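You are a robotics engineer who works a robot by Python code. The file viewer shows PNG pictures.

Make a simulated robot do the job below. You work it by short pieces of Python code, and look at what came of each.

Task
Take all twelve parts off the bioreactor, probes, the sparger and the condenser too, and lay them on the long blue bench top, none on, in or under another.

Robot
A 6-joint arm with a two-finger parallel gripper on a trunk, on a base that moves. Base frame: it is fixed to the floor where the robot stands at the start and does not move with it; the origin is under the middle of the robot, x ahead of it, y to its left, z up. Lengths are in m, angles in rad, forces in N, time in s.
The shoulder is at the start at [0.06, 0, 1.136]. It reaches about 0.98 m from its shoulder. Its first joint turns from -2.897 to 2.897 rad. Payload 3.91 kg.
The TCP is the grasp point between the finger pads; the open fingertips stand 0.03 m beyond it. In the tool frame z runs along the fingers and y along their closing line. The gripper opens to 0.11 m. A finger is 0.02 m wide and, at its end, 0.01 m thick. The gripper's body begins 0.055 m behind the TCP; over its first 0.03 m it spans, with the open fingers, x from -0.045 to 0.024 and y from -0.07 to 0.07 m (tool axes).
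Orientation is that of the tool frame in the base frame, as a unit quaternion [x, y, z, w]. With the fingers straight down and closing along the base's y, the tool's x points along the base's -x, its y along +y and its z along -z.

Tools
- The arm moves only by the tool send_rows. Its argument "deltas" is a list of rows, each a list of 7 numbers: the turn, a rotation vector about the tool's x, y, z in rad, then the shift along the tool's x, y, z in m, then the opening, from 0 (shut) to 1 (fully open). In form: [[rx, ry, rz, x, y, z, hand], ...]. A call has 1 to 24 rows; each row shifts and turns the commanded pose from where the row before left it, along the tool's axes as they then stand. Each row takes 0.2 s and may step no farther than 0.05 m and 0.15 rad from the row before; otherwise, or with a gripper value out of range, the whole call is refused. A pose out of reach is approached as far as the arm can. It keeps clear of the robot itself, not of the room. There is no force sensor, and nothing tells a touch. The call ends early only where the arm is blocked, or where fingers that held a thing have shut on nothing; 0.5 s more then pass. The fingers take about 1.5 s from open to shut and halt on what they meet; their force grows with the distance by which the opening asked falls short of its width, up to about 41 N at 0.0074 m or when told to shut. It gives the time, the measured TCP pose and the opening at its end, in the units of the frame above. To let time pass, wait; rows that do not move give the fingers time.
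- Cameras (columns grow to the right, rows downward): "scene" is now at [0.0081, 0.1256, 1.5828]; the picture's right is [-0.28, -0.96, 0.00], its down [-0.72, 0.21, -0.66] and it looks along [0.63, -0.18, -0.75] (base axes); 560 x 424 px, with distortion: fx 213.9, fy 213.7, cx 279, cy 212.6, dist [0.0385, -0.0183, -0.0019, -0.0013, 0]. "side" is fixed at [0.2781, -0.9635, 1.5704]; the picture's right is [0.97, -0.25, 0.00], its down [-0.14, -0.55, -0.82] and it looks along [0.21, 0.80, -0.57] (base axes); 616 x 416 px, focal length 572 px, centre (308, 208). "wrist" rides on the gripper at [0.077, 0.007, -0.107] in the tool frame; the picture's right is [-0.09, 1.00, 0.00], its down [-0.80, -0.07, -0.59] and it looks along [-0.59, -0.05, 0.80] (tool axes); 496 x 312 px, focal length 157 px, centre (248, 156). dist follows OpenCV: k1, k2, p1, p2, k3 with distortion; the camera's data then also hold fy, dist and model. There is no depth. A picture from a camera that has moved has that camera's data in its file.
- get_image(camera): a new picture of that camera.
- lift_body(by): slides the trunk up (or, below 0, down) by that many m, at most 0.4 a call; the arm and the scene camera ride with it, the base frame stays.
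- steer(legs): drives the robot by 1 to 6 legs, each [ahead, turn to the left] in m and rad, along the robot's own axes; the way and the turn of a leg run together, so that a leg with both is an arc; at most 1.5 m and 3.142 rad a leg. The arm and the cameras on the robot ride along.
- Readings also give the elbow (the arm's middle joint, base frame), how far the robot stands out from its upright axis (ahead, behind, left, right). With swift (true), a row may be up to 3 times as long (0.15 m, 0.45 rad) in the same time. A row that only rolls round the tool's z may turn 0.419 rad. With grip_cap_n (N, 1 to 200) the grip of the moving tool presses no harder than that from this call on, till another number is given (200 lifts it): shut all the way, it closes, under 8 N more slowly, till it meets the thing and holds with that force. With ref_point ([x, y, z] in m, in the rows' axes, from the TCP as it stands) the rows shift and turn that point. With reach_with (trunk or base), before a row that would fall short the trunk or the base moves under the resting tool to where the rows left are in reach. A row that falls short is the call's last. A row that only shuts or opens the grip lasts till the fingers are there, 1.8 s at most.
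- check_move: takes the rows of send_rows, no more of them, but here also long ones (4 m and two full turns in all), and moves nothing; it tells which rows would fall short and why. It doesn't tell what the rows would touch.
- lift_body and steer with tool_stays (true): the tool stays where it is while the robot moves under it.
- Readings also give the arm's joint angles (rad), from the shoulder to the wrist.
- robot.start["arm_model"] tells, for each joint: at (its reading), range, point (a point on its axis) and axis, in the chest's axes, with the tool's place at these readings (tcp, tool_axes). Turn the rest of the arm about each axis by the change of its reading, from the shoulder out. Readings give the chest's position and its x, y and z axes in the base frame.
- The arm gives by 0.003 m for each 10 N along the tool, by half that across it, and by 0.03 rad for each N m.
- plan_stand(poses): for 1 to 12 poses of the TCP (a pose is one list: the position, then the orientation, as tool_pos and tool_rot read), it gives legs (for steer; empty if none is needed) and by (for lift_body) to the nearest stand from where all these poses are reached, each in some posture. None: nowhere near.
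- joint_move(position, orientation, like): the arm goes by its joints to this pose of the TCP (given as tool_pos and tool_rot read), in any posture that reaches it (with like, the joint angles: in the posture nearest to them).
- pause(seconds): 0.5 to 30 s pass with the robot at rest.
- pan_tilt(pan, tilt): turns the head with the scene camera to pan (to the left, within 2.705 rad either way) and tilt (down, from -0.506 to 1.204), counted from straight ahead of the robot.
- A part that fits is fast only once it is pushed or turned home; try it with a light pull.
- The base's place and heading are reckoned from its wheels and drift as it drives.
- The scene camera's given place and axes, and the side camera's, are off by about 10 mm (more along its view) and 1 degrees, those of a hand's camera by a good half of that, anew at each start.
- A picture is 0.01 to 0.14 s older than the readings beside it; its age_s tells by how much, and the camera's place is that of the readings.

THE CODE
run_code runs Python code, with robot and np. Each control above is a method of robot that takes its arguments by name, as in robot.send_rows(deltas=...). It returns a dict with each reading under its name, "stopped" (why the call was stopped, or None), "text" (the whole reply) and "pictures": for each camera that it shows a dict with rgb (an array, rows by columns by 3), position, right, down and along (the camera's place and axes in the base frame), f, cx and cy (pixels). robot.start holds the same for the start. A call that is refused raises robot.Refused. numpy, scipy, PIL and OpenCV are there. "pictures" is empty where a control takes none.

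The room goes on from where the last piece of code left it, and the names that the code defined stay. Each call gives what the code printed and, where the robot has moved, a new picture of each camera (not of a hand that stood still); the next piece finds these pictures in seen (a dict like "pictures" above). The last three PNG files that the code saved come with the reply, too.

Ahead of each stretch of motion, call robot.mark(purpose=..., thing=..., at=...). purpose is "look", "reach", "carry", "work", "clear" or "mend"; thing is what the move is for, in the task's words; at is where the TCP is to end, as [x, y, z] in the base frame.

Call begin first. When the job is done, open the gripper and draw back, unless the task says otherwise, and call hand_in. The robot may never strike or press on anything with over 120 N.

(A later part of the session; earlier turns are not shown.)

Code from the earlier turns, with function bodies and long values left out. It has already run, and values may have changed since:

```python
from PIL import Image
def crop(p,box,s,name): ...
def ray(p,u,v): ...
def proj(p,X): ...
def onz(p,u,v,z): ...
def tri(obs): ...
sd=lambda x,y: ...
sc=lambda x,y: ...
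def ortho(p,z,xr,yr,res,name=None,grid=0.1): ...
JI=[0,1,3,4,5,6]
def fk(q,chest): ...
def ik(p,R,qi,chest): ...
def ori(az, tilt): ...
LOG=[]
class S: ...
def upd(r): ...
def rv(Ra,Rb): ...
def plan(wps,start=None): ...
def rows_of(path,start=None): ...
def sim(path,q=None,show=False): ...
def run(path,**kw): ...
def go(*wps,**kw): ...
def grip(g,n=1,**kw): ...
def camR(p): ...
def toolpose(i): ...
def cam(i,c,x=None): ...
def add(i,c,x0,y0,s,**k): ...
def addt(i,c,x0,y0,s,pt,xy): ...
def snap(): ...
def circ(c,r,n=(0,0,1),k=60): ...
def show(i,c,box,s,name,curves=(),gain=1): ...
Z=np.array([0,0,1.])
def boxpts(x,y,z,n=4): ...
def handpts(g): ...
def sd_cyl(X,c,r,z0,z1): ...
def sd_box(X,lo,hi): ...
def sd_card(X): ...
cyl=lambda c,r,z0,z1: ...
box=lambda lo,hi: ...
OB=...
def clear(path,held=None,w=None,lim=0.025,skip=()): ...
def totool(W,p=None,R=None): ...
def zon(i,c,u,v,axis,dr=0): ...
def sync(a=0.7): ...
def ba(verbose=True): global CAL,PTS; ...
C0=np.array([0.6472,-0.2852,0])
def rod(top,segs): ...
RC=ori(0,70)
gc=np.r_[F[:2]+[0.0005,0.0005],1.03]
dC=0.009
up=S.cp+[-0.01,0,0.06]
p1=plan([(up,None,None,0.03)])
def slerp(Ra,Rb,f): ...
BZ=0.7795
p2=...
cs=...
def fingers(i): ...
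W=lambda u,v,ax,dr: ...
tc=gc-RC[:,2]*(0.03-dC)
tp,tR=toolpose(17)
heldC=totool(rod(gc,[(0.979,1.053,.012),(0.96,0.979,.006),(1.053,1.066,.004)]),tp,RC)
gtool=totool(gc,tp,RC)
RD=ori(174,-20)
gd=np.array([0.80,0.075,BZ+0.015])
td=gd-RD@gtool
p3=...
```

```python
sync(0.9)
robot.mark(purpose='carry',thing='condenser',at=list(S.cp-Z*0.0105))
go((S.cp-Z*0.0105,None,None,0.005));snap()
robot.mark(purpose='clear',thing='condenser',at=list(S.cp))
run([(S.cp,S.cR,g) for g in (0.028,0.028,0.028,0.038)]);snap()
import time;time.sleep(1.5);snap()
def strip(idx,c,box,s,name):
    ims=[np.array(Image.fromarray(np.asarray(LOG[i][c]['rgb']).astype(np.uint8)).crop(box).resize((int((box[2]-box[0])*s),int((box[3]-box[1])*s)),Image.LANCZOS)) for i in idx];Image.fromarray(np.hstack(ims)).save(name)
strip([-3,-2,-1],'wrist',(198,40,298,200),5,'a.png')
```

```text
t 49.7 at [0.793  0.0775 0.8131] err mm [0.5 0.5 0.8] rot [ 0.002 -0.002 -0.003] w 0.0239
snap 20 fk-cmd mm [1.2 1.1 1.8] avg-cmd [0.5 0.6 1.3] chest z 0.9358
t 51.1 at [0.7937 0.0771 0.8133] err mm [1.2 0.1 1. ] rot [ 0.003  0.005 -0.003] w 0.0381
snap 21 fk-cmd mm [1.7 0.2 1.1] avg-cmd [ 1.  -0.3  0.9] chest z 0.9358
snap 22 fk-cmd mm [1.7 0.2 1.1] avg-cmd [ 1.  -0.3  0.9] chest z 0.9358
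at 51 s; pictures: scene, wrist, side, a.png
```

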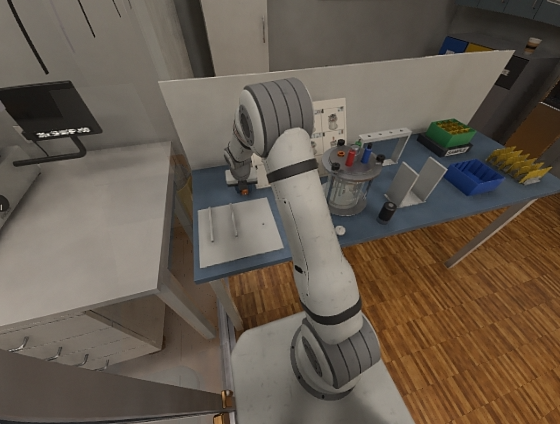

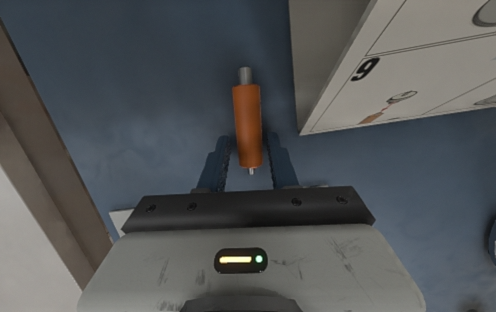

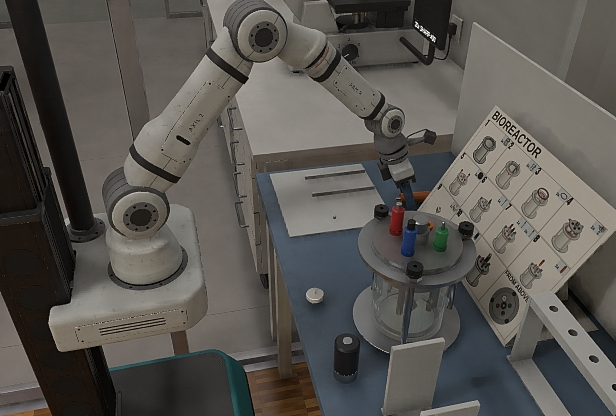

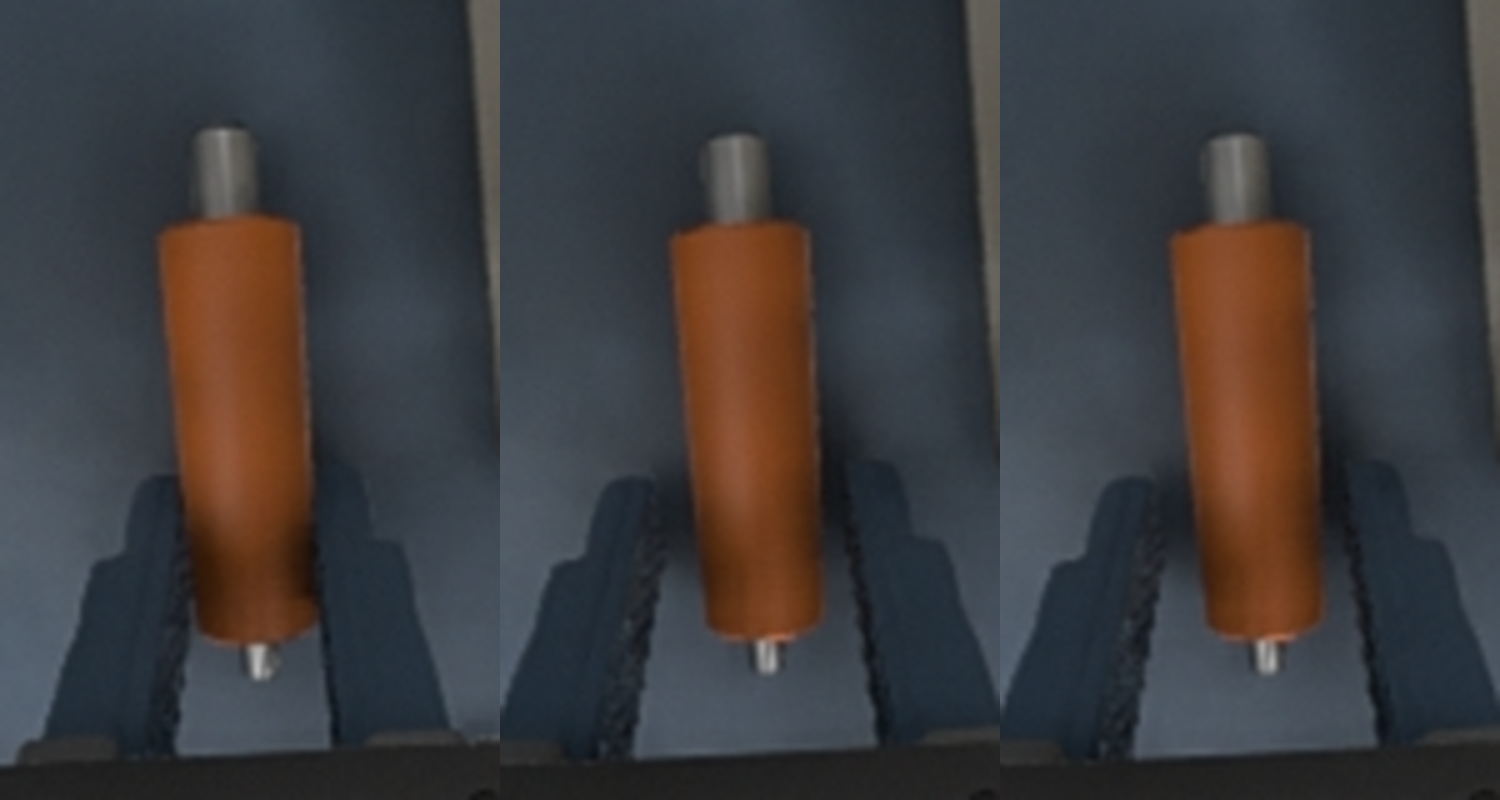

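```python
sync()
def sd_seg(X,a,b,r):
    a=np.array(a);b=np.array(b);t=np.clip((X-a)@(b-a)/((b-a)@(b-a)),0,1);return np.linalg.norm(X-a-t[:,None]*(b-a),axis=1)-r
seg=lambda a,b,r:(lambda X:sd_seg(X,a,b,r))
OB['condenser']=seg((0.775,0.076,BZ+.012),(0.87,0.066,BZ+.012),.012)
dP=0.0075;gr=np.array([0.6196,-0.2568,0.999]);tr=gr-RC[:,2]*(0.03-dP)
def back_path(tr,Rg,g=0.04):
    p1=plan([(S.cp+[-0.012,0,0.05],None,None,0.03)])
    p2=plan([(np.array([0.64,-0.03,1.0]),slerp(Rg,S.cR,0.58),None,0.045,0.1),(tr-Rg[:,2]*0.085+Z*0.015,Rg,g,0.045,0.04),(tr-Rg[:,2]*0.028,Rg,g,0.022)],start=p1[-1]);sim(p1+p2);clear(p1+p2);return p1,p2
p1,p2=back_path(tr,RC);clear([(tr,RC,0.036)])
```

```text
rows 32 ik err 0.0000 maxstep [0.07 0.06 0.06 0.16 0.04 0.1 ] min|q5| 0.46 end [ 0.91  0.03  2.38  1.83  0.88 -2.38]
near: fing-condenser 4mm@0, fing-bench 7mm@0, fing-red 14mm@31, fing-card 16mm@0, fing-nutL 17mm@31, fing-blue 19mm@31
near: fing-boss 1mm@0, fing-red 7mm@0, fing-nutL 11mm@0, fing-blue 12mm@0, fing-flange 20mm@0
at 51 s; pictures: none, as the robot has not moved
```

```python
Rr=ori(-12,70);tr=gr-Rr[:,2]*(0.03-dP)
def back_path(tr,Rg,g=0.036,via=(0.65,-0.03,1.0)):
    p1=plan([(S.cp+[-0.012,0,0.05],None,None,0.03)])
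    p2=plan([(np.array(via),slerp(Rg,S.cR,0.58),None,0.045,0.1),(tr-Rg[:,2]*0.065+Z*0.025,Rg,g,0.045,0.03),(tr-Rg[:,2]*0.025,Rg,g,0.02)],start=p1[-1]);Q=sim(p1+p2);print(Q.min(0),Q.max(0));clear(p1+p2);return p1,p2
p1,p2=back_path(tr,Rr);clear([(tr,Rr,0.034)])
print(robot.check_move(deltas=rows_of((p1+p2)[1::2]+p2[-1:]))['text'])
robot.mark(purpose='clear',thing='condenser',at=list(p1[-1][0]));run(p1)
robot.mark(purpose='reach',thing='red probe',at=list(tr));run(p2);snap()
cs=[circ(np.r_[gr[:2],z],0.01) for z in (1.021,0.98)]
show(-1,'wrist',(98,0,398,200),5,'a.png',cs);show(-1,'side',(340,160,470,280),8,'b.png',cs+fingers(-1))
```

```text
rows 32 ik err 0.1691 maxstep [0.1  0.07 0.07 0.22 0.08 0.06] min|q5| 0.30 end [ 0.32 -0.06  2.57 -2.86  0.66 -3.  ]
[-0.2119 -0.2578  0.      1.744  -2.8623  0.3045 -3.002 ] [ 0.3777  0.6043  0.      2.5656 -0.1702  0.7235 -2.7213]
near: fing-condenser 4mm@0, fing-bench 7mm@0, fing-red 11mm@31, fing-nutL 13mm@31, fing-card 16mm@0, fing-blue 25mm@31
near: fing-red 6mm@0, fing-boss 6mm@0, fing-nutL 9mm@0, fing-blue 17mm@0, fing-flange 20mm@0, fing-postL 23mm@0
would fall short: row 7, 8, 9, 10, 11, 12, 13, 14, 15, 16, 17 (row 7: joint 6 at its end (1 is at the shoulder); short by 0.052 m and 0.314 rad; another posture of the arm reaches the last pose; with reach_with the robot looks for a place from which the rows are in reach)
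t 52.3 at [0.7809 0.078  0.8638] err mm [-0.3  1.2  0.9] rot [ 0.002  0.002 -0.002] w 0.0381
t 56.4 at [ 0.5775 -0.0233  0.9015] err mm [   1.6  224.2 -113.7] rot [ 0.889 -0.159 -0.902] w 0.0381
snap 23 fk-cmd mm [   2.8  225.3 -112.3] avg-cmd [   1.4  224.8 -113.8] chest z 0.9358
at 56 s; pictures: scene, wrist, side, a.png, b.png
```

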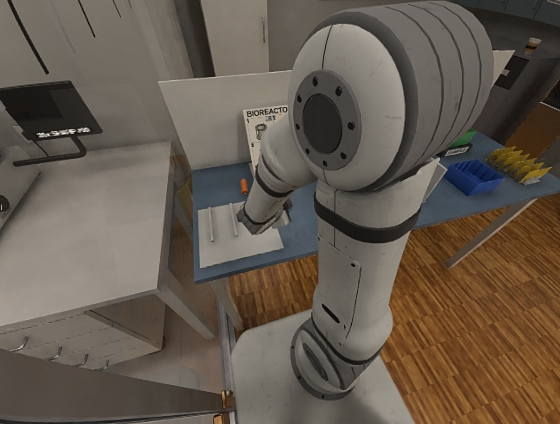

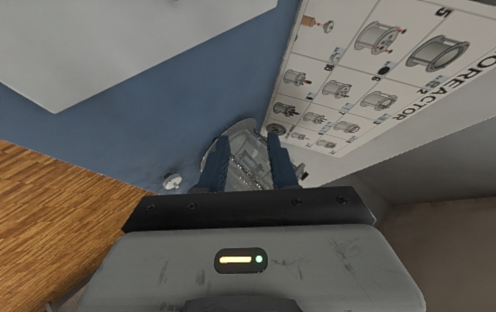

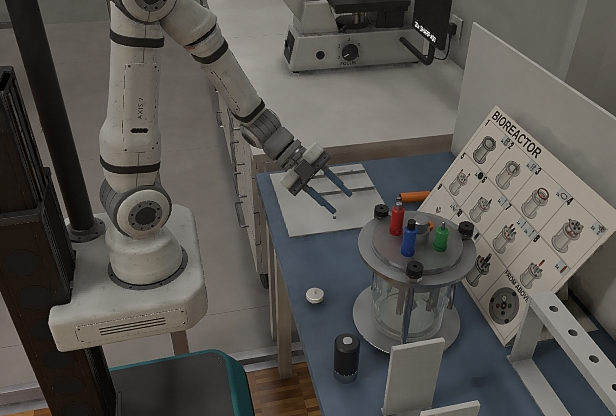

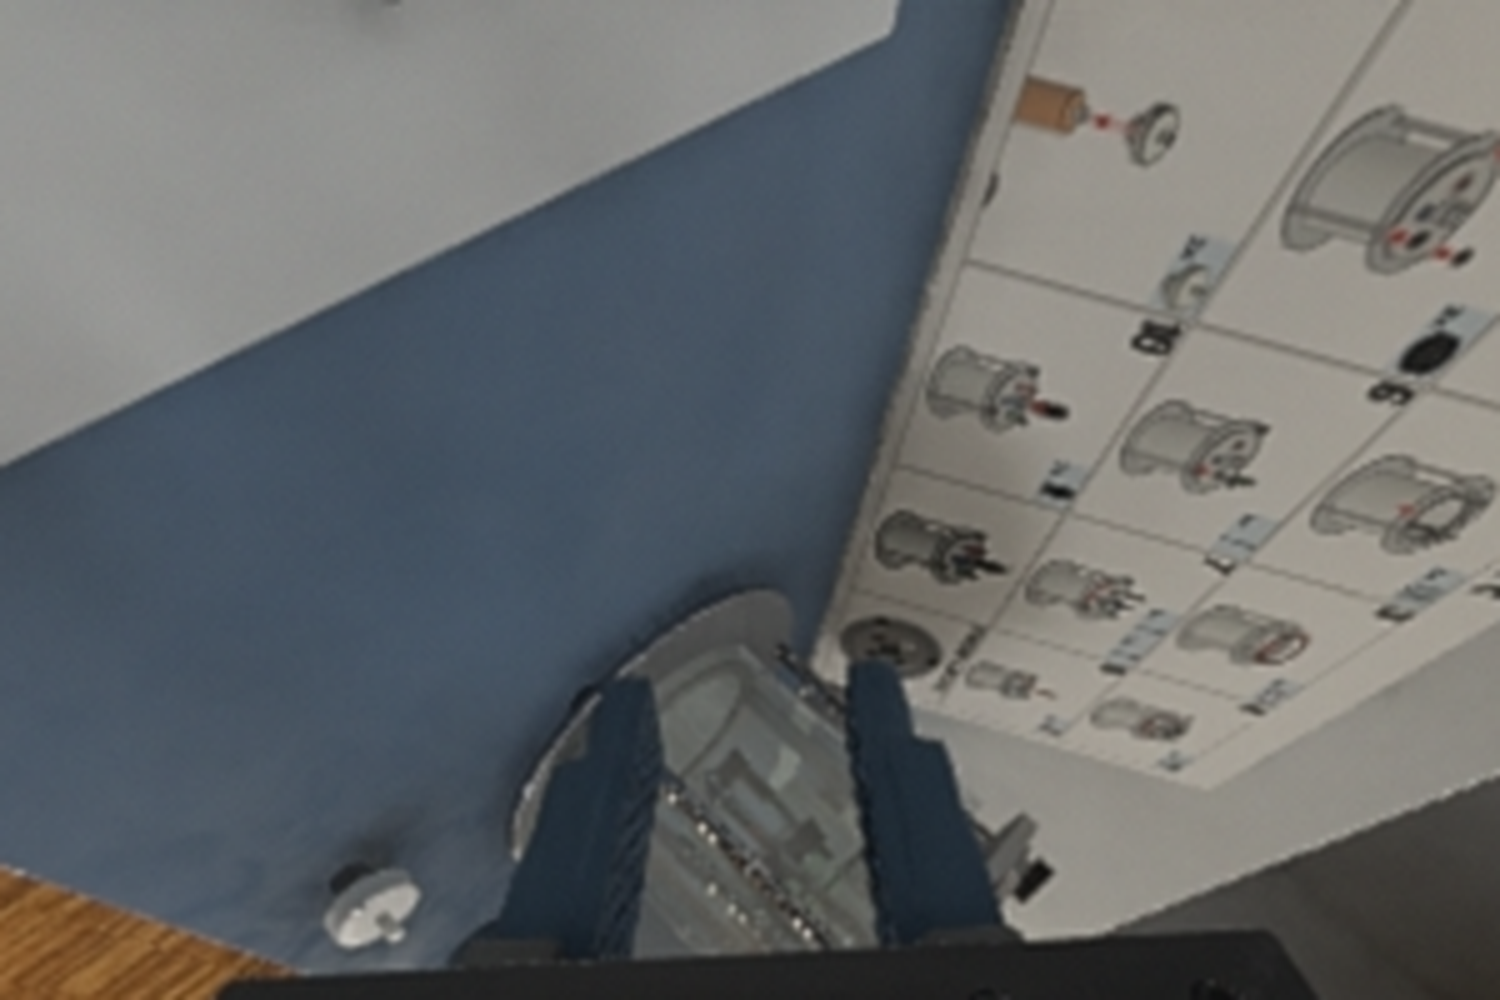

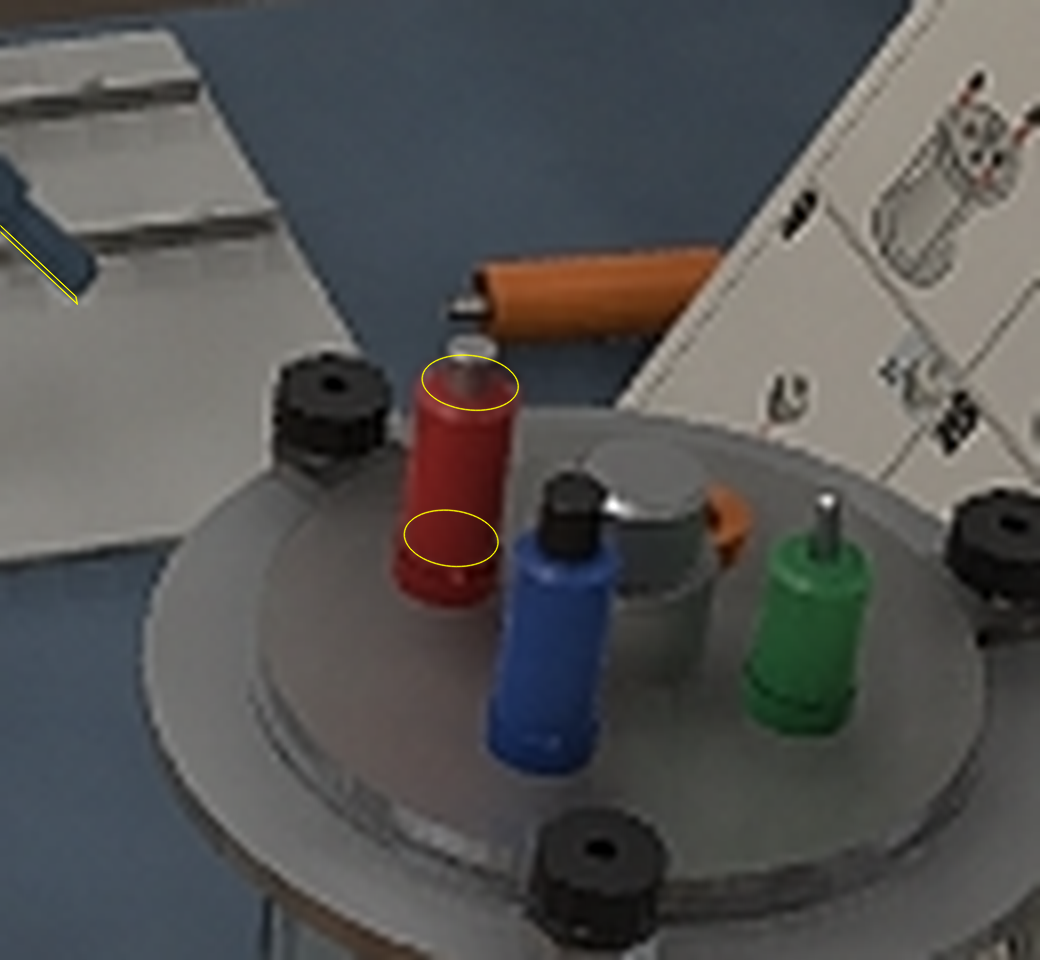

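```python
print(S.r['text'])
tp,tR=toolpose(len(LOG)-1);S.cp,S.cR,S.g=tp.copy(),tR.copy(),0.038
a=np.asarray(LOG[22]['side']['rgb']).astype(float);b=np.asarray(LOG[23]['side']['rgb']).astype(float)
Image.fromarray(np.clip(np.abs(a-b)*4,0,255).astype(np.uint8)).resize((1232,832)).save('a.png')
def sim(path,q=None,show=False):
    q=S.q.copy() if q is None else q;Q=[];worst=0
    for p,R,g in path:
        q2,e=ik(p,R,q,S.ch);worst=max(worst,e);Q.append(q2);q=q2
    Q=np.array(Q);S.ikerr=worst
    print('rows',len(path),'ik err %.4f'%worst,'maxstep',np.abs(np.diff(Q,axis=0)).max(0)[JI].round(2) if len(Q)>1 else 0,'min',Q.min(0)[JI].round(2),'max',Q.max(0)[JI].round(2),'end',Q[-1][JI].round(2))
    if show: print(Q[:,JI].round(2))
    return Q
def run(path,**kw):
    rows=rows_of(path);n=len(rows);k=int(np.ceil(n/24));cuts=[round(n*i/k) for i in range(k+1)]
    if n>6:
        q=S.q
        for p,R,g in path:
            q,e=ik(p,R,q,S.ch);assert e<0.002,'path out of reach'
    for a,b in zip(cuts[:-1],cuts[1:]):
        txt=robot.check_move(deltas=rows[a:b])['text'];assert txt.startswith('every row'),txt
        r=robot.send_rows(deltas=rows[a:b],**kw);upd(r);S.cp,S.cR,S.g=path[b-1]
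        if r['stopped'] or np.linalg.norm(S.p-S.cp)>0.012 or np.linalg.norm(rv(S.R,S.cR))>0.06:
            print('OFF',r['text']);raise RuntimeError(r['stopped'])
    print('t',r['time'],'at',S.p,'err mm',((S.p-S.cp)*1000).round(1),'rot',(S.cR@rv(S.cR,S.R)).round(3),'w',S.w)
    return r
pre=tr-Rr[:,2]*0.055+Z*0.025
print(ik(pre,Rr,np.array([.8,0,0,2.4,2,.7,-2.4]),S.ch),ik(pre,Rr,np.array([.8,0,0,2.4,-1,-.7,.7]),S.ch))
```

```text
time: 56.4
tool_pos: [0.5775, -0.0233, 0.9015]
tool_rot: [0.653, 0.601, 0.056, 0.458]
grip_width: 0.0381
joint angles: [-0.311, 0.096, 0.0, 2.562, -1.738, 0.782, -2.786]
elbow: [0.2522, 0.0253, 1.3291]
out of reach, approached as far as the arm can: row 7 (row 7: joint 3 at its end (1 is at the shoulder); short by 0.005 m and 0.035 rad)
joints allow a turn about the tool's z of: [5.76, -0.175]
trunk travel left (down, up): [-0.361, 0.249]
robot x, y, heading: [0.1242, 0.0002, -0.001]
stands out: [0.499, 0.26, 0.263, 0.263]
chest position: [0.1201, 0.0014, 0.9358]
chest axes: [[1.0, -0.0011, -0.0001], [0.0011, 1.0, -0.0001], [0.0001, 0.0001, 1.0]]
head pan, tilt: [-0.281, 0.85]
(array([ 0.846 , -0.1732,  0.    ,  2.4652,  1.9797,  0.6546, -2.3183]), np.float64(2.157614986030818e-11)) (array([ 0.846 , -0.1732,  0.    ,  2.465 , -1.1619, -0.6545,  0.8234]), np.float64(1.2378896558798878e-11))
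at 56 s; pictures: a.png
```

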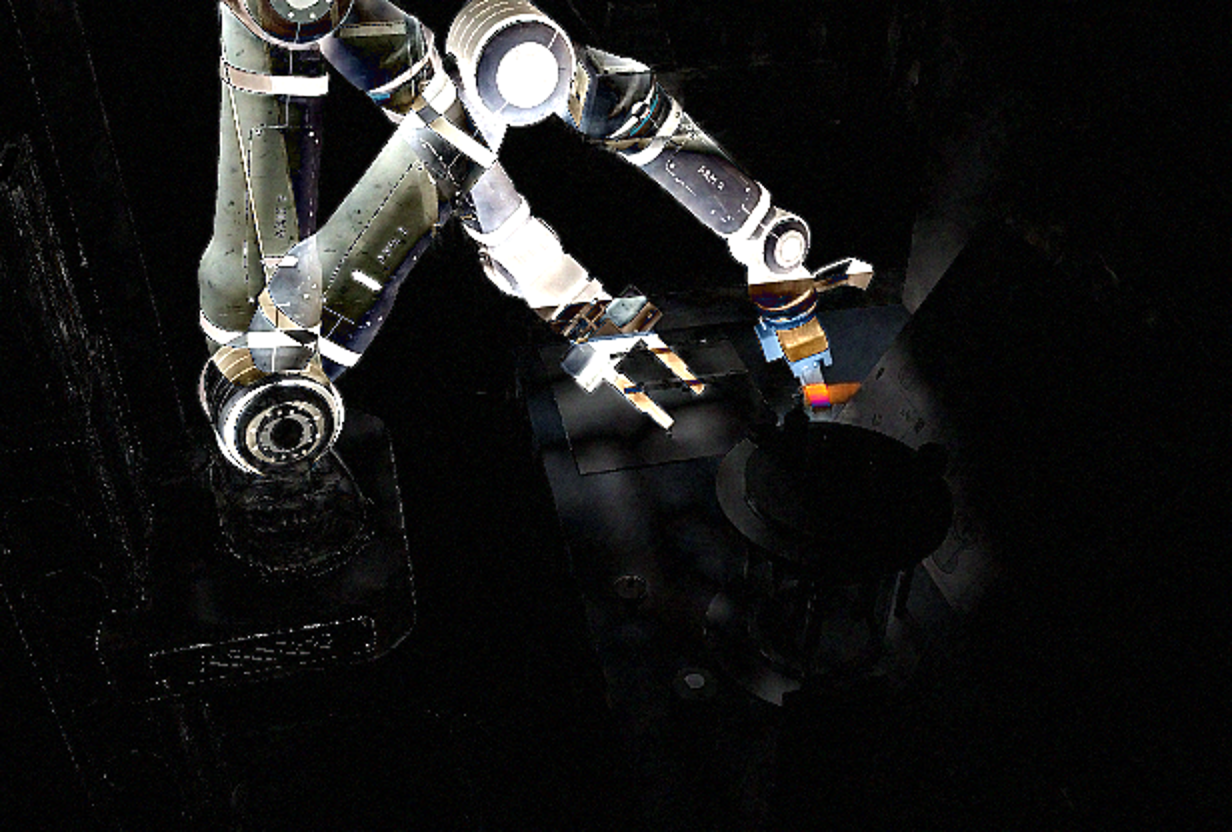

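```python
def jwps(qs,n=8,v=0.043,g=None,ends=None):
    """waypoints along a smooth joint-space curve through qs (Bezier), end offsets matched"""
    from math import comb
    m=len(qs)-1;out=[]
    e0=(ends[0]-fk(qs[0],S.ch)[0]) if ends else 0;e1=(ends[1]-fk(qs[-1],S.ch)[0]) if ends else 0
    for t in np.linspace(0,1,n+1)[1:]:
        q=sum(comb(m,i)*t**i*(1-t)**(m-i)*np.array(qs[i]) for i in range(m+1));p,R,_=fk(q,S.ch)
        out.append((p+e0*(1-t)+e1*t,R,g,v,0.05))
    return out
qe,_=ik(pre,Rr,np.array([.8,0,0,2.4,2,.7,-2.4]),S.ch)
qm=np.array([0.15,-0.25,0,2.2,0.1,0.1,-2.55])
w=jwps([S.q,qm,qe],10,g=0.036,ends=(S.cp,pre))
p2=plan(w+[(tr-Rr[:,2]*0.025,Rr,0.036,0.02)]);sim(p2,show=True);clear(p2,lim=0.04);print(np.array([p[0] for p in p2]))
print(robot.check_move(deltas=rows_of(p2[1::2]+p2[-1:]))['text'])
```

```text
rows 41 ik err 0.0000 maxstep [0.04 0.05 0.02 0.11 0.04 0.08] min [-0.3  -0.19  2.35 -1.73  0.41 -2.78] max [ 0.84  0.1   2.56  2.18  0.78 -2.33] end [ 0.79 -0.04  2.46  2.18  0.68 -2.53]
[[-0.3   0.1   2.56 -1.73  0.78 -2.78]
 [-0.29  0.09  2.55 -1.68  0.76 -2.77]
 [-0.27  0.07  2.53 -1.6   0.73 -2.75]
 [-0.25  0.06  2.52 -1.5   0.69 -2.74]
 [-0.22  0.04  2.5  -1.4   0.66 -2.73]
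 [-0.19  0.02  2.48 -1.29  0.63 -2.72]
 [-0.16  0.01  2.46 -1.19  0.6  -2.7 ]
 [-0.13 -0.01  2.45 -1.09  0.57 -2.69]
 [-0.11 -0.02  2.44 -0.98  0.55 -2.68]
 [-0.08 -0.04  2.42 -0.88  0.53 -2.67]
 [-0.05 -0.05  2.41 -0.77  0.51 -2.66]
 [-0.02 -0.07  2.4  -0.67  0.49 -2.65]
 [ 0.01 -0.08  2.39 -0.56  0.47 -2.64]
 [ 0.04 -0.09  2.38 -0.46  0.46 -2.63]
 [ 0.07 -0.1   2.38 -0.35  0.44 -2.61]
 [ 0.11 -0.11  2.37 -0.24  0.43 -2.6 ]
 [ 0.14 -0.12  2.36 -0.13  0.42 -2.59]
 [ 0.17 -0.13  2.36 -0.03  0.42 -2.58]
 [ 0.2  -0.14  2.36  0.08  0.41 -2.57]
 [ 0.24 -0.15  2.35  0.19  0.41 -2.56]
 [ 0.27 -0.15  2.35  0.3   0.41 -2.55]
 [ 0.3  -0.16  2.35  0.4   0.41 -2.53]
 [ 0.34 -0.16  2.35  0.51  0.41 -2.52]
 [ 0.37 -0.17  2.35  0.62  0.42 -2.51]
 [ 0.41 -0.17  2.36  0.73  0.42 -2.49]
 [ 0.44 -0.18  2.36  0.83  0.43 -2.48]
 [ 0.48 -0.18  2.37  0.94  0.44 -2.47]
 [ 0.52 -0.18  2.37  1.05  0.46 -2.46]
 [ 0.55 -0.18  2.38  1.16  0.47 -2.44]
 [ 0.59 -0.19  2.39  1.26  0.49 -2.42]
 [ 0.63 -0.19  2.4   1.37  0.51 -2.42]
 [ 0.67 -0.18  2.41  1.48  0.53 -2.4 ]
 [ 0.7  -0.18  2.42  1.58  0.56 -2.38]
 [ 0.74 -0.18  2.43  1.69  0.58 -2.37]
 [ 0.78 -0.18  2.44  1.8   0.61 -2.36]
 [ 0.82 -0.18  2.46  1.89  0.63 -2.35]
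 [ 0.84 -0.17  2.46  1.96  0.65 -2.33]
 [ 0.83 -0.14  2.46  2.03  0.66 -2.37]
 [ 0.81 -0.09  2.46  2.11  0.67 -2.45]
 [ 0.79 -0.06  2.46  2.17  0.68 -2.51]
 [ 0.79 -0.04  2.46  2.18  0.68 -2.53]]
near: fing-red 11mm@40, fing-nutL 13mm@40, fing-blue 25mm@40, fing-postL 28mm@40, fing-flange 29mm@40, fing-boss 30mm@40
[[ 0.5769 -0.0236  0.9016]
 [ 0.5754 -0.0261  0.9022]
 [ 0.5729 -0.0303  0.9032]
 [ 0.5699 -0.0355  0.9045]
 [ 0.5672 -0.0398  0.906 ]
 [ 0.5653 -0.0427  0.908 ]
 [ 0.564  -0.0445  0.9104]
 [ 0.5627 -0.0461  0.9129]
 [ 0.5622 -0.0476  0.916 ]
 [ 0.5624 -0.0487  0.9199]
 [ 0.563  -0.0498  0.924 ]
 [ 0.5638 -0.051   0.9283]
 [ 0.565  -0.0528  0.9331]
 [ 0.5665 -0.055   0.9384]
 [ 0.5681 -0.0573  0.9437]
 [ 0.5697 -0.0603  0.9491]
 [ 0.5713 -0.064   0.9547]
 [ 0.5728 -0.0682  0.9602]
 [ 0.5742 -0.0726  0.9658]
 [ 0.5754 -0.0777  0.9711]
 [ 0.5763 -0.0834  0.9763]
 [ 0.5771 -0.0892  0.9814]
 [ 0.5776 -0.0955  0.9864]
 [ 0.5779 -0.1023  0.9911]
 [ 0.5779 -0.1095  0.9957]
 [ 0.5779 -0.1168  1.0003]
 [ 0.5775 -0.1249  1.0048]
 [ 0.5768 -0.1336  1.0092]
 [ 0.5761 -0.1424  1.0137]
 [ 0.5748 -0.1521  1.0182]
 [ 0.5729 -0.163   1.0229]
 [ 0.5708 -0.1743  1.0275]
 [ 0.5681 -0.1862  1.0322]
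 [ 0.5639 -0.1997  1.037 ]
 [ 0.5585 -0.2144  1.0418]
 [ 0.5537 -0.2274  1.0459]
 [ 0.5508 -0.2372  1.0481]
 [ 0.5554 -0.2424  1.0416]
 [ 0.5657 -0.2453  1.0283]
 [ 0.5734 -0.247   1.0185]
 [ 0.5759 -0.2475  1.0152]]
every row is in reach
at 56 s; pictures: scene, wrist, side
```

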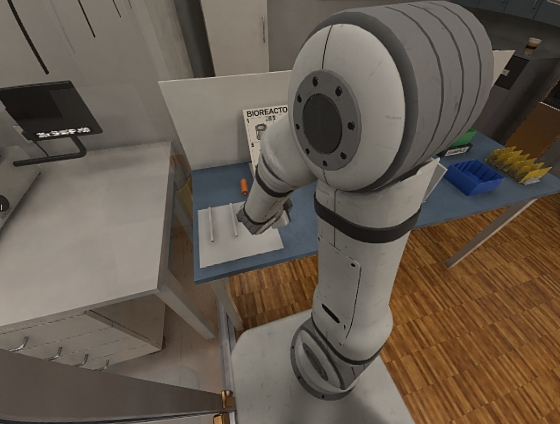

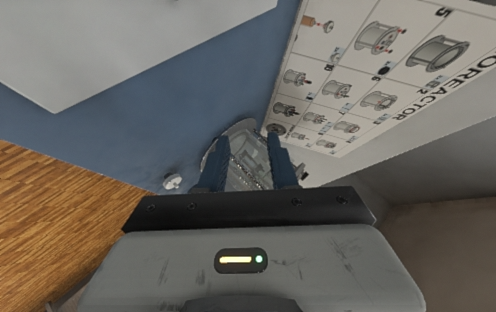

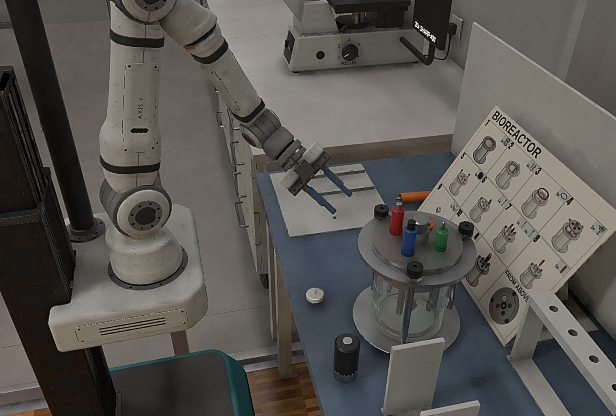

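```python
robot.mark(purpose='mend',thing='wrist turned the wrong way on the way to the red probe',at=list(p2[19][0]));run(p2[:20]);snap()
S.cp,S.cR=[x.copy() for x in toolpose(len(LOG)-1)]
robot.mark(purpose='reach',thing='red probe',at=list(tr));run(p2[20:]);snap()
cs=[circ(np.r_[gr[:2],z],0.01) for z in (1.021,0.98)]
show(-1,'wrist',(98,0,398,200),5,'a.png',cs);show(-1,'side',(340,160,470,280),8,'b.png',cs+fingers(-1))
```

```text
t 60.9 at [ 0.575  -0.0789  0.9708] err mm [-0.4 -1.2 -0.3] rot [0.001 0.003 0.002] w 0.0352
snap 24 fk-cmd mm [ 1.7 -1.7  0.7] avg-cmd [-0.3 -1.7 -0.9] chest z 0.9358
t 65.4 at [ 0.5749 -0.2482  1.0161] err mm [-1.  -0.7  0.9] rot [-0.001 -0.002 -0.006] w 0.0352
snap 25 fk-cmd mm [0.4 0.6 1.6] avg-cmd [-1.5  0.   1. ] chest z 0.9358
at 65 s; pictures: scene, wrist, side, a.png, b.png
```

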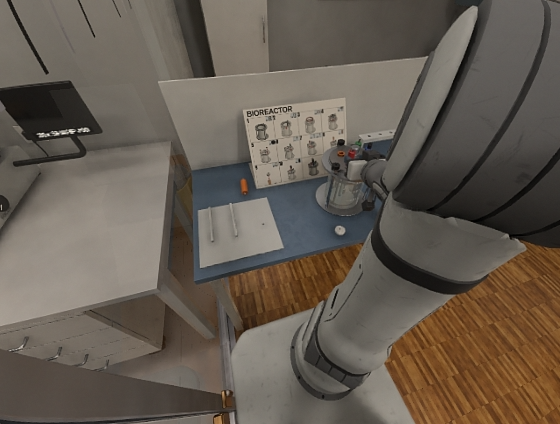

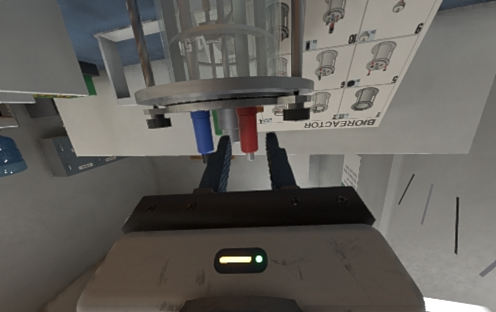

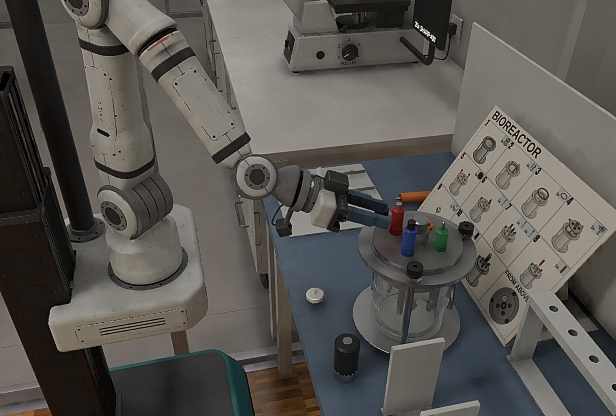

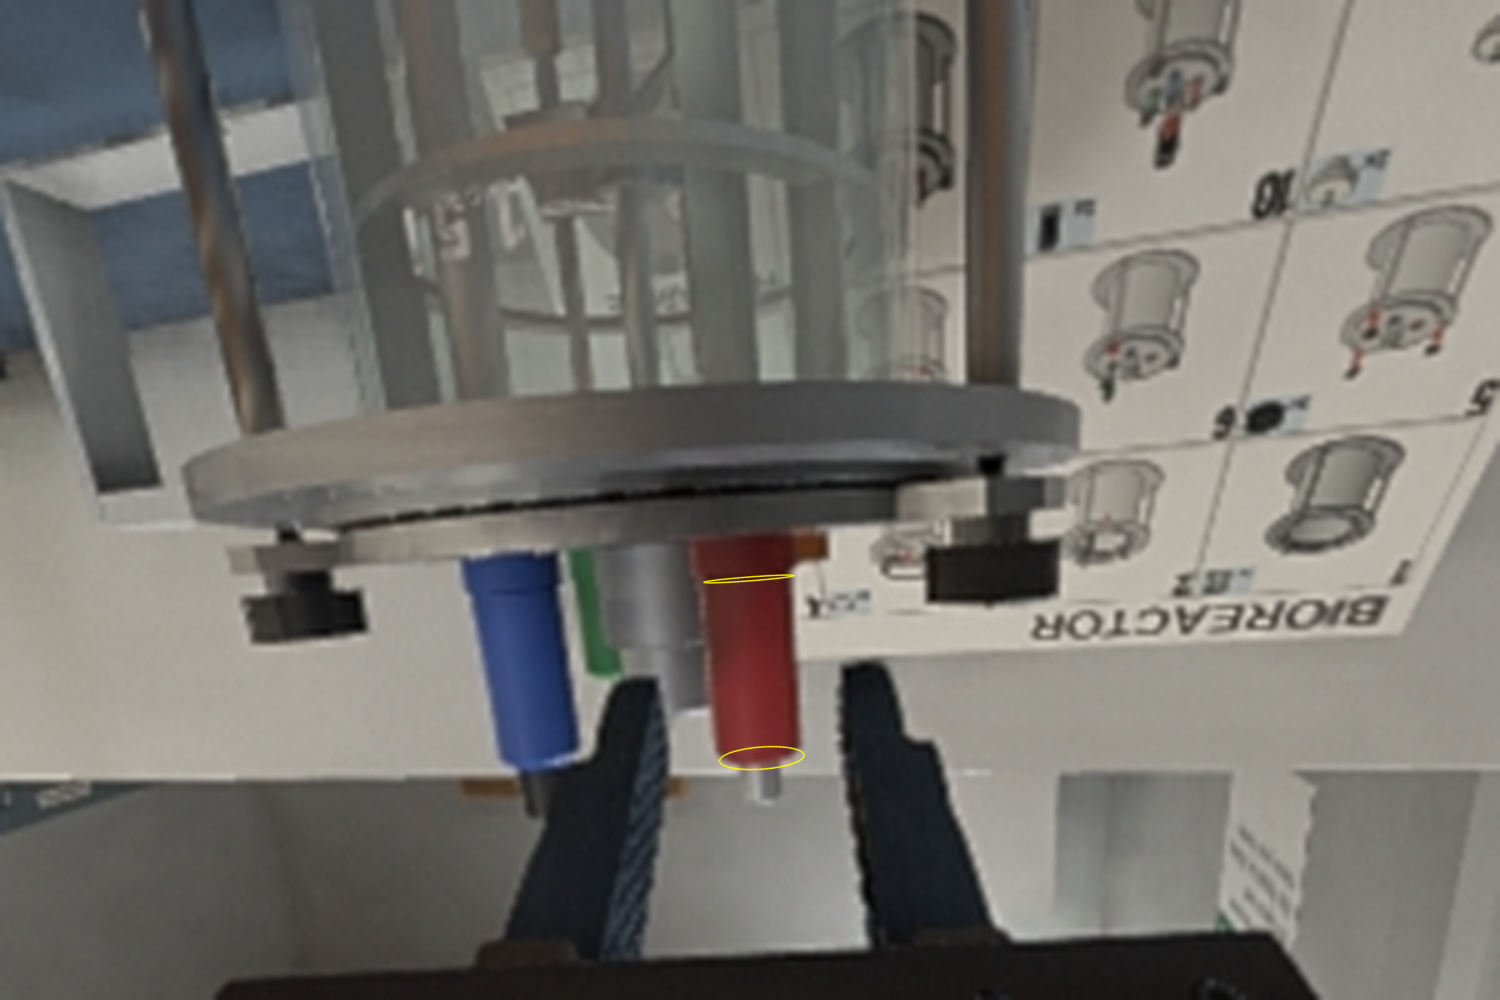

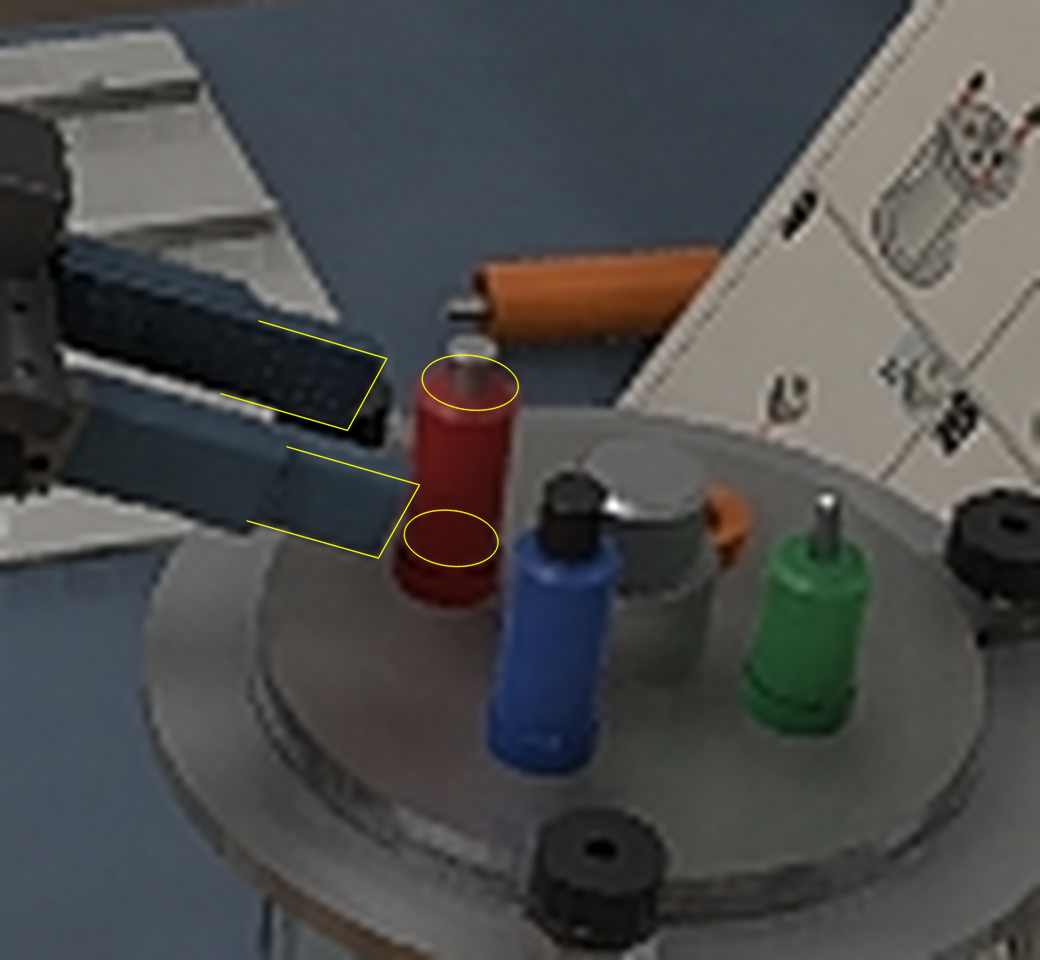

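```python
sync(0.5);gr[:2]=[0.6194,-0.2572];tr=gr-Rr[:,2]*(0.03-dP)
robot.mark(purpose='reach',thing='red probe',at=list(tr))
go((tr,Rr,0.032,0.01));grip(0,grip_cap_n=30);snap();iR=len(LOG)-1
robot.mark(purpose='work',thing='red probe',at=list(S.cp+Z*0.007))
go((S.cp+Z*0.007,None,None,0.003));snap()
strip([-2,-1],'wrist',(173,40,323,200),5,'a.png');strip([-2,-1],'side',(360,170,460,280),7,'b.png')
```

```text
t 66.6 at [ 0.5998 -0.2532  1.0052] err mm [ 1.1 -0.4 -1.5] rot [-0.002 -0.003  0.005] w 0.0321
t 68.4 at [ 0.5989 -0.2541  1.0054] err mm [ 0.2 -1.3 -1.3] rot [0.002 0.004 0.005] w 0.0193
snap 26 fk-cmd mm [ 2.8 -0.3 -0.6] avg-cmd [ 0.9 -1.  -1.1] chest z 0.9358
t 69.4 at [ 0.5993 -0.2516  1.0131] err mm [ 0.6  1.2 -0.6] rot [-0.004  0.003  0.006] w 0.0193
snap 27 fk-cmd mm [ 1.9  0.9 -0.9] avg-cmd [-0.1  0.8 -1.2] chest z 0.9358
at 69 s; pictures: scene, wrist, side, a.png, b.png
```

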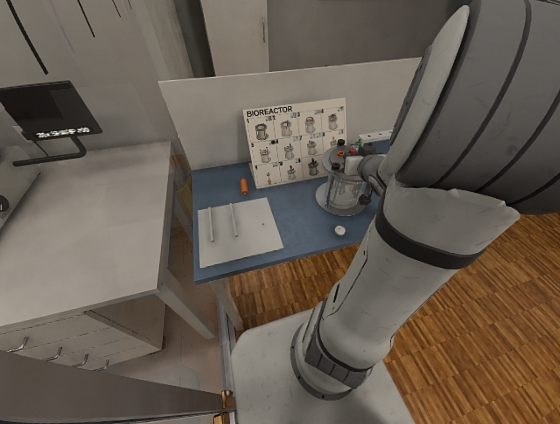

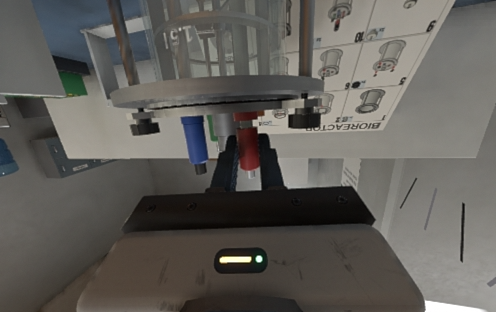

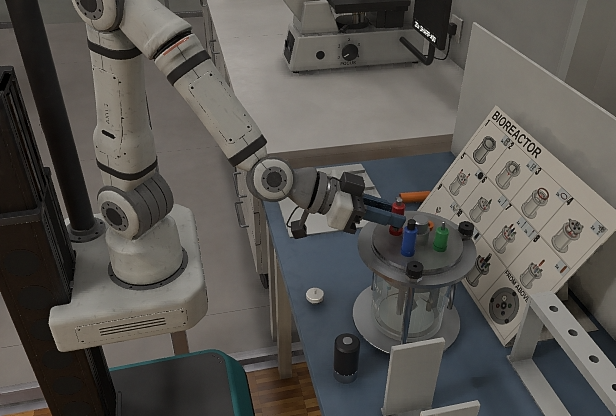

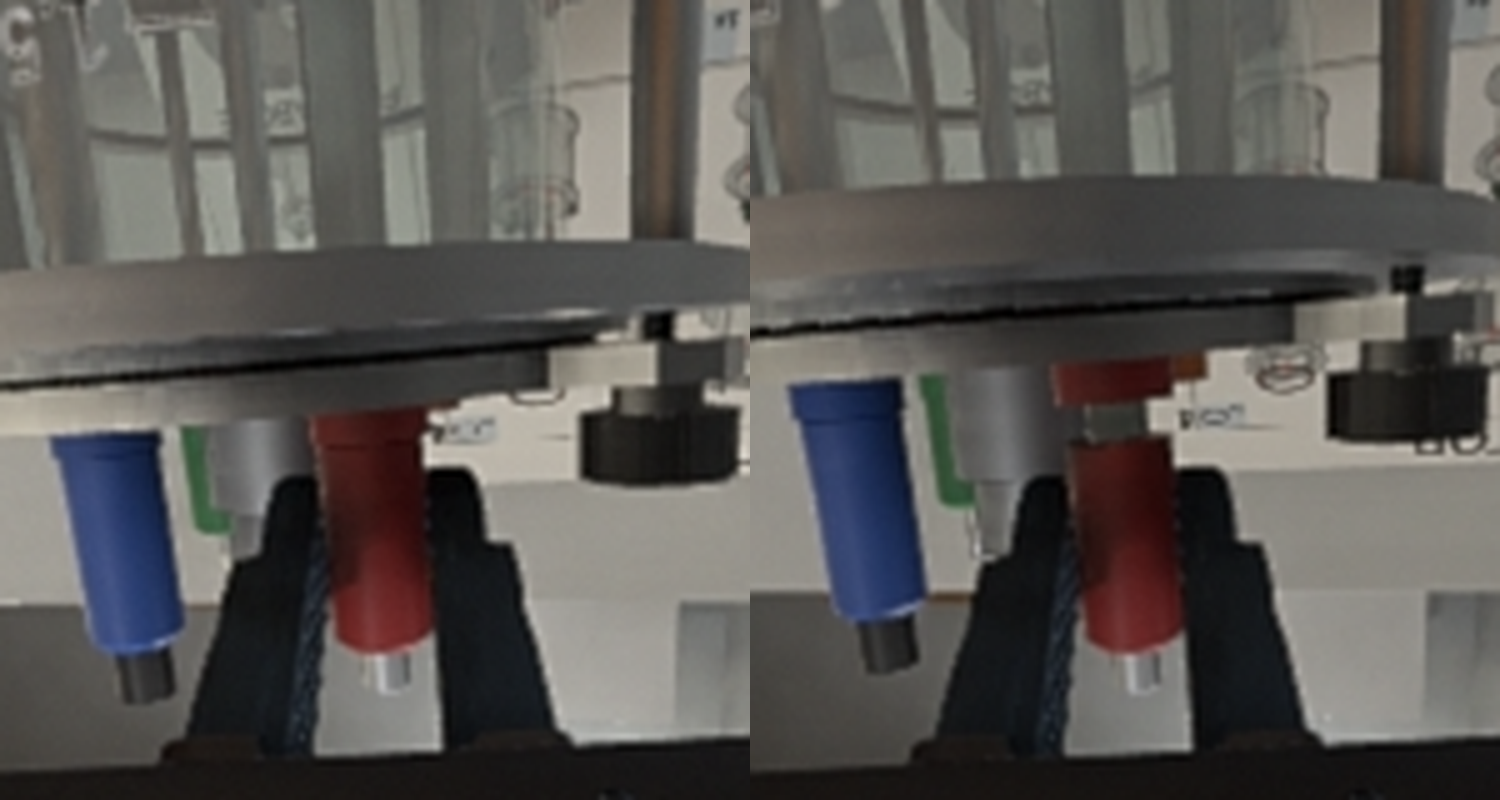

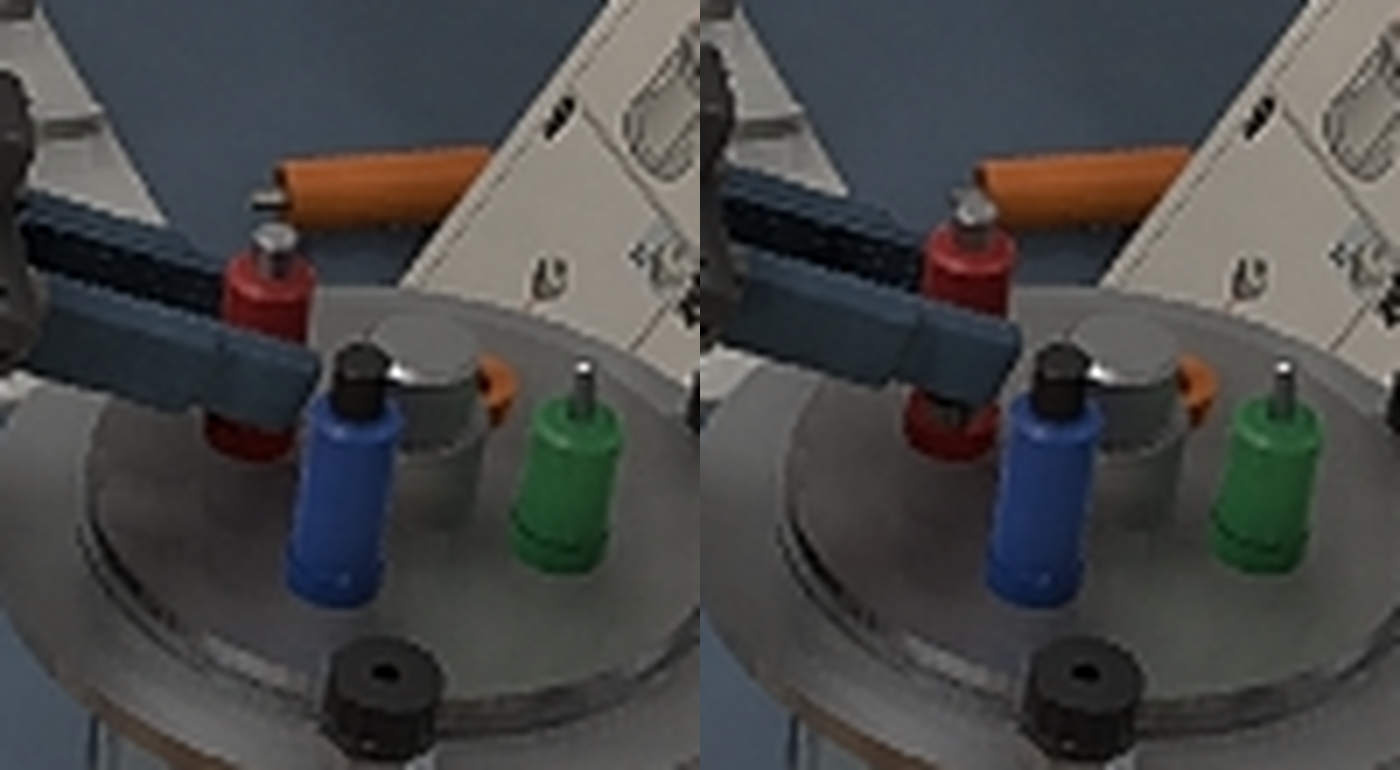

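```python
robot.mark(purpose='work',thing='red probe',at=list(S.cp+Z*0.175))
path=plan([(S.cp+Z*0.175,None,None,0.018)]);sim(path);run(path);snap()
tp,tR=toolpose(iR);gtool=totool(gr,tp,tR);axT=totool([np.r_[gr[:2],1.03],np.r_[gr[:2],0.828]],tp,tR)
heldP=totool(rod(gr,[(0.979,1.021,.01),(0.826,0.979,.006),(1.021,1.034,.005)]),tp,tR);print(gtool)
def inw(X,i=-1): tp,tR=toolpose(i%len(LOG));return tp+np.array(X)@tR.T
show(-1,'side',(320,70,490,280),5,'a.png',[inw(axT)]);show(-1,'wrist',(148,0,348,200),5,'b.png',[inw(axT)]);show(-1,'scene',(300,60,400,190),8,'c.png',[inw(axT)])
```

```text
rows 12 ik err 0.0000 maxstep [0.   0.03 0.04 0.09 0.03 0.1 ] min [ 0.75 -0.22  2.1   1.4   0.5  -2.52] max [ 0.75 -0.01  2.4   2.21  0.65 -1.58] end [ 0.75 -0.22  2.1   1.4   0.51 -1.58]
t 72.4 at [ 0.5995 -0.2518  1.1905] err mm [0.8 1.  1.8] rot [0.001 0.001 0.005] w 0.0193
snap 28 fk-cmd mm [2.4 1.  2. ] avg-cmd [0.2 0.5 1.8] chest z 0.9358
[-0.0007  0.0007  0.0211]
at 72 s; pictures: scene, wrist, side, a.png, b.png, c.png
```

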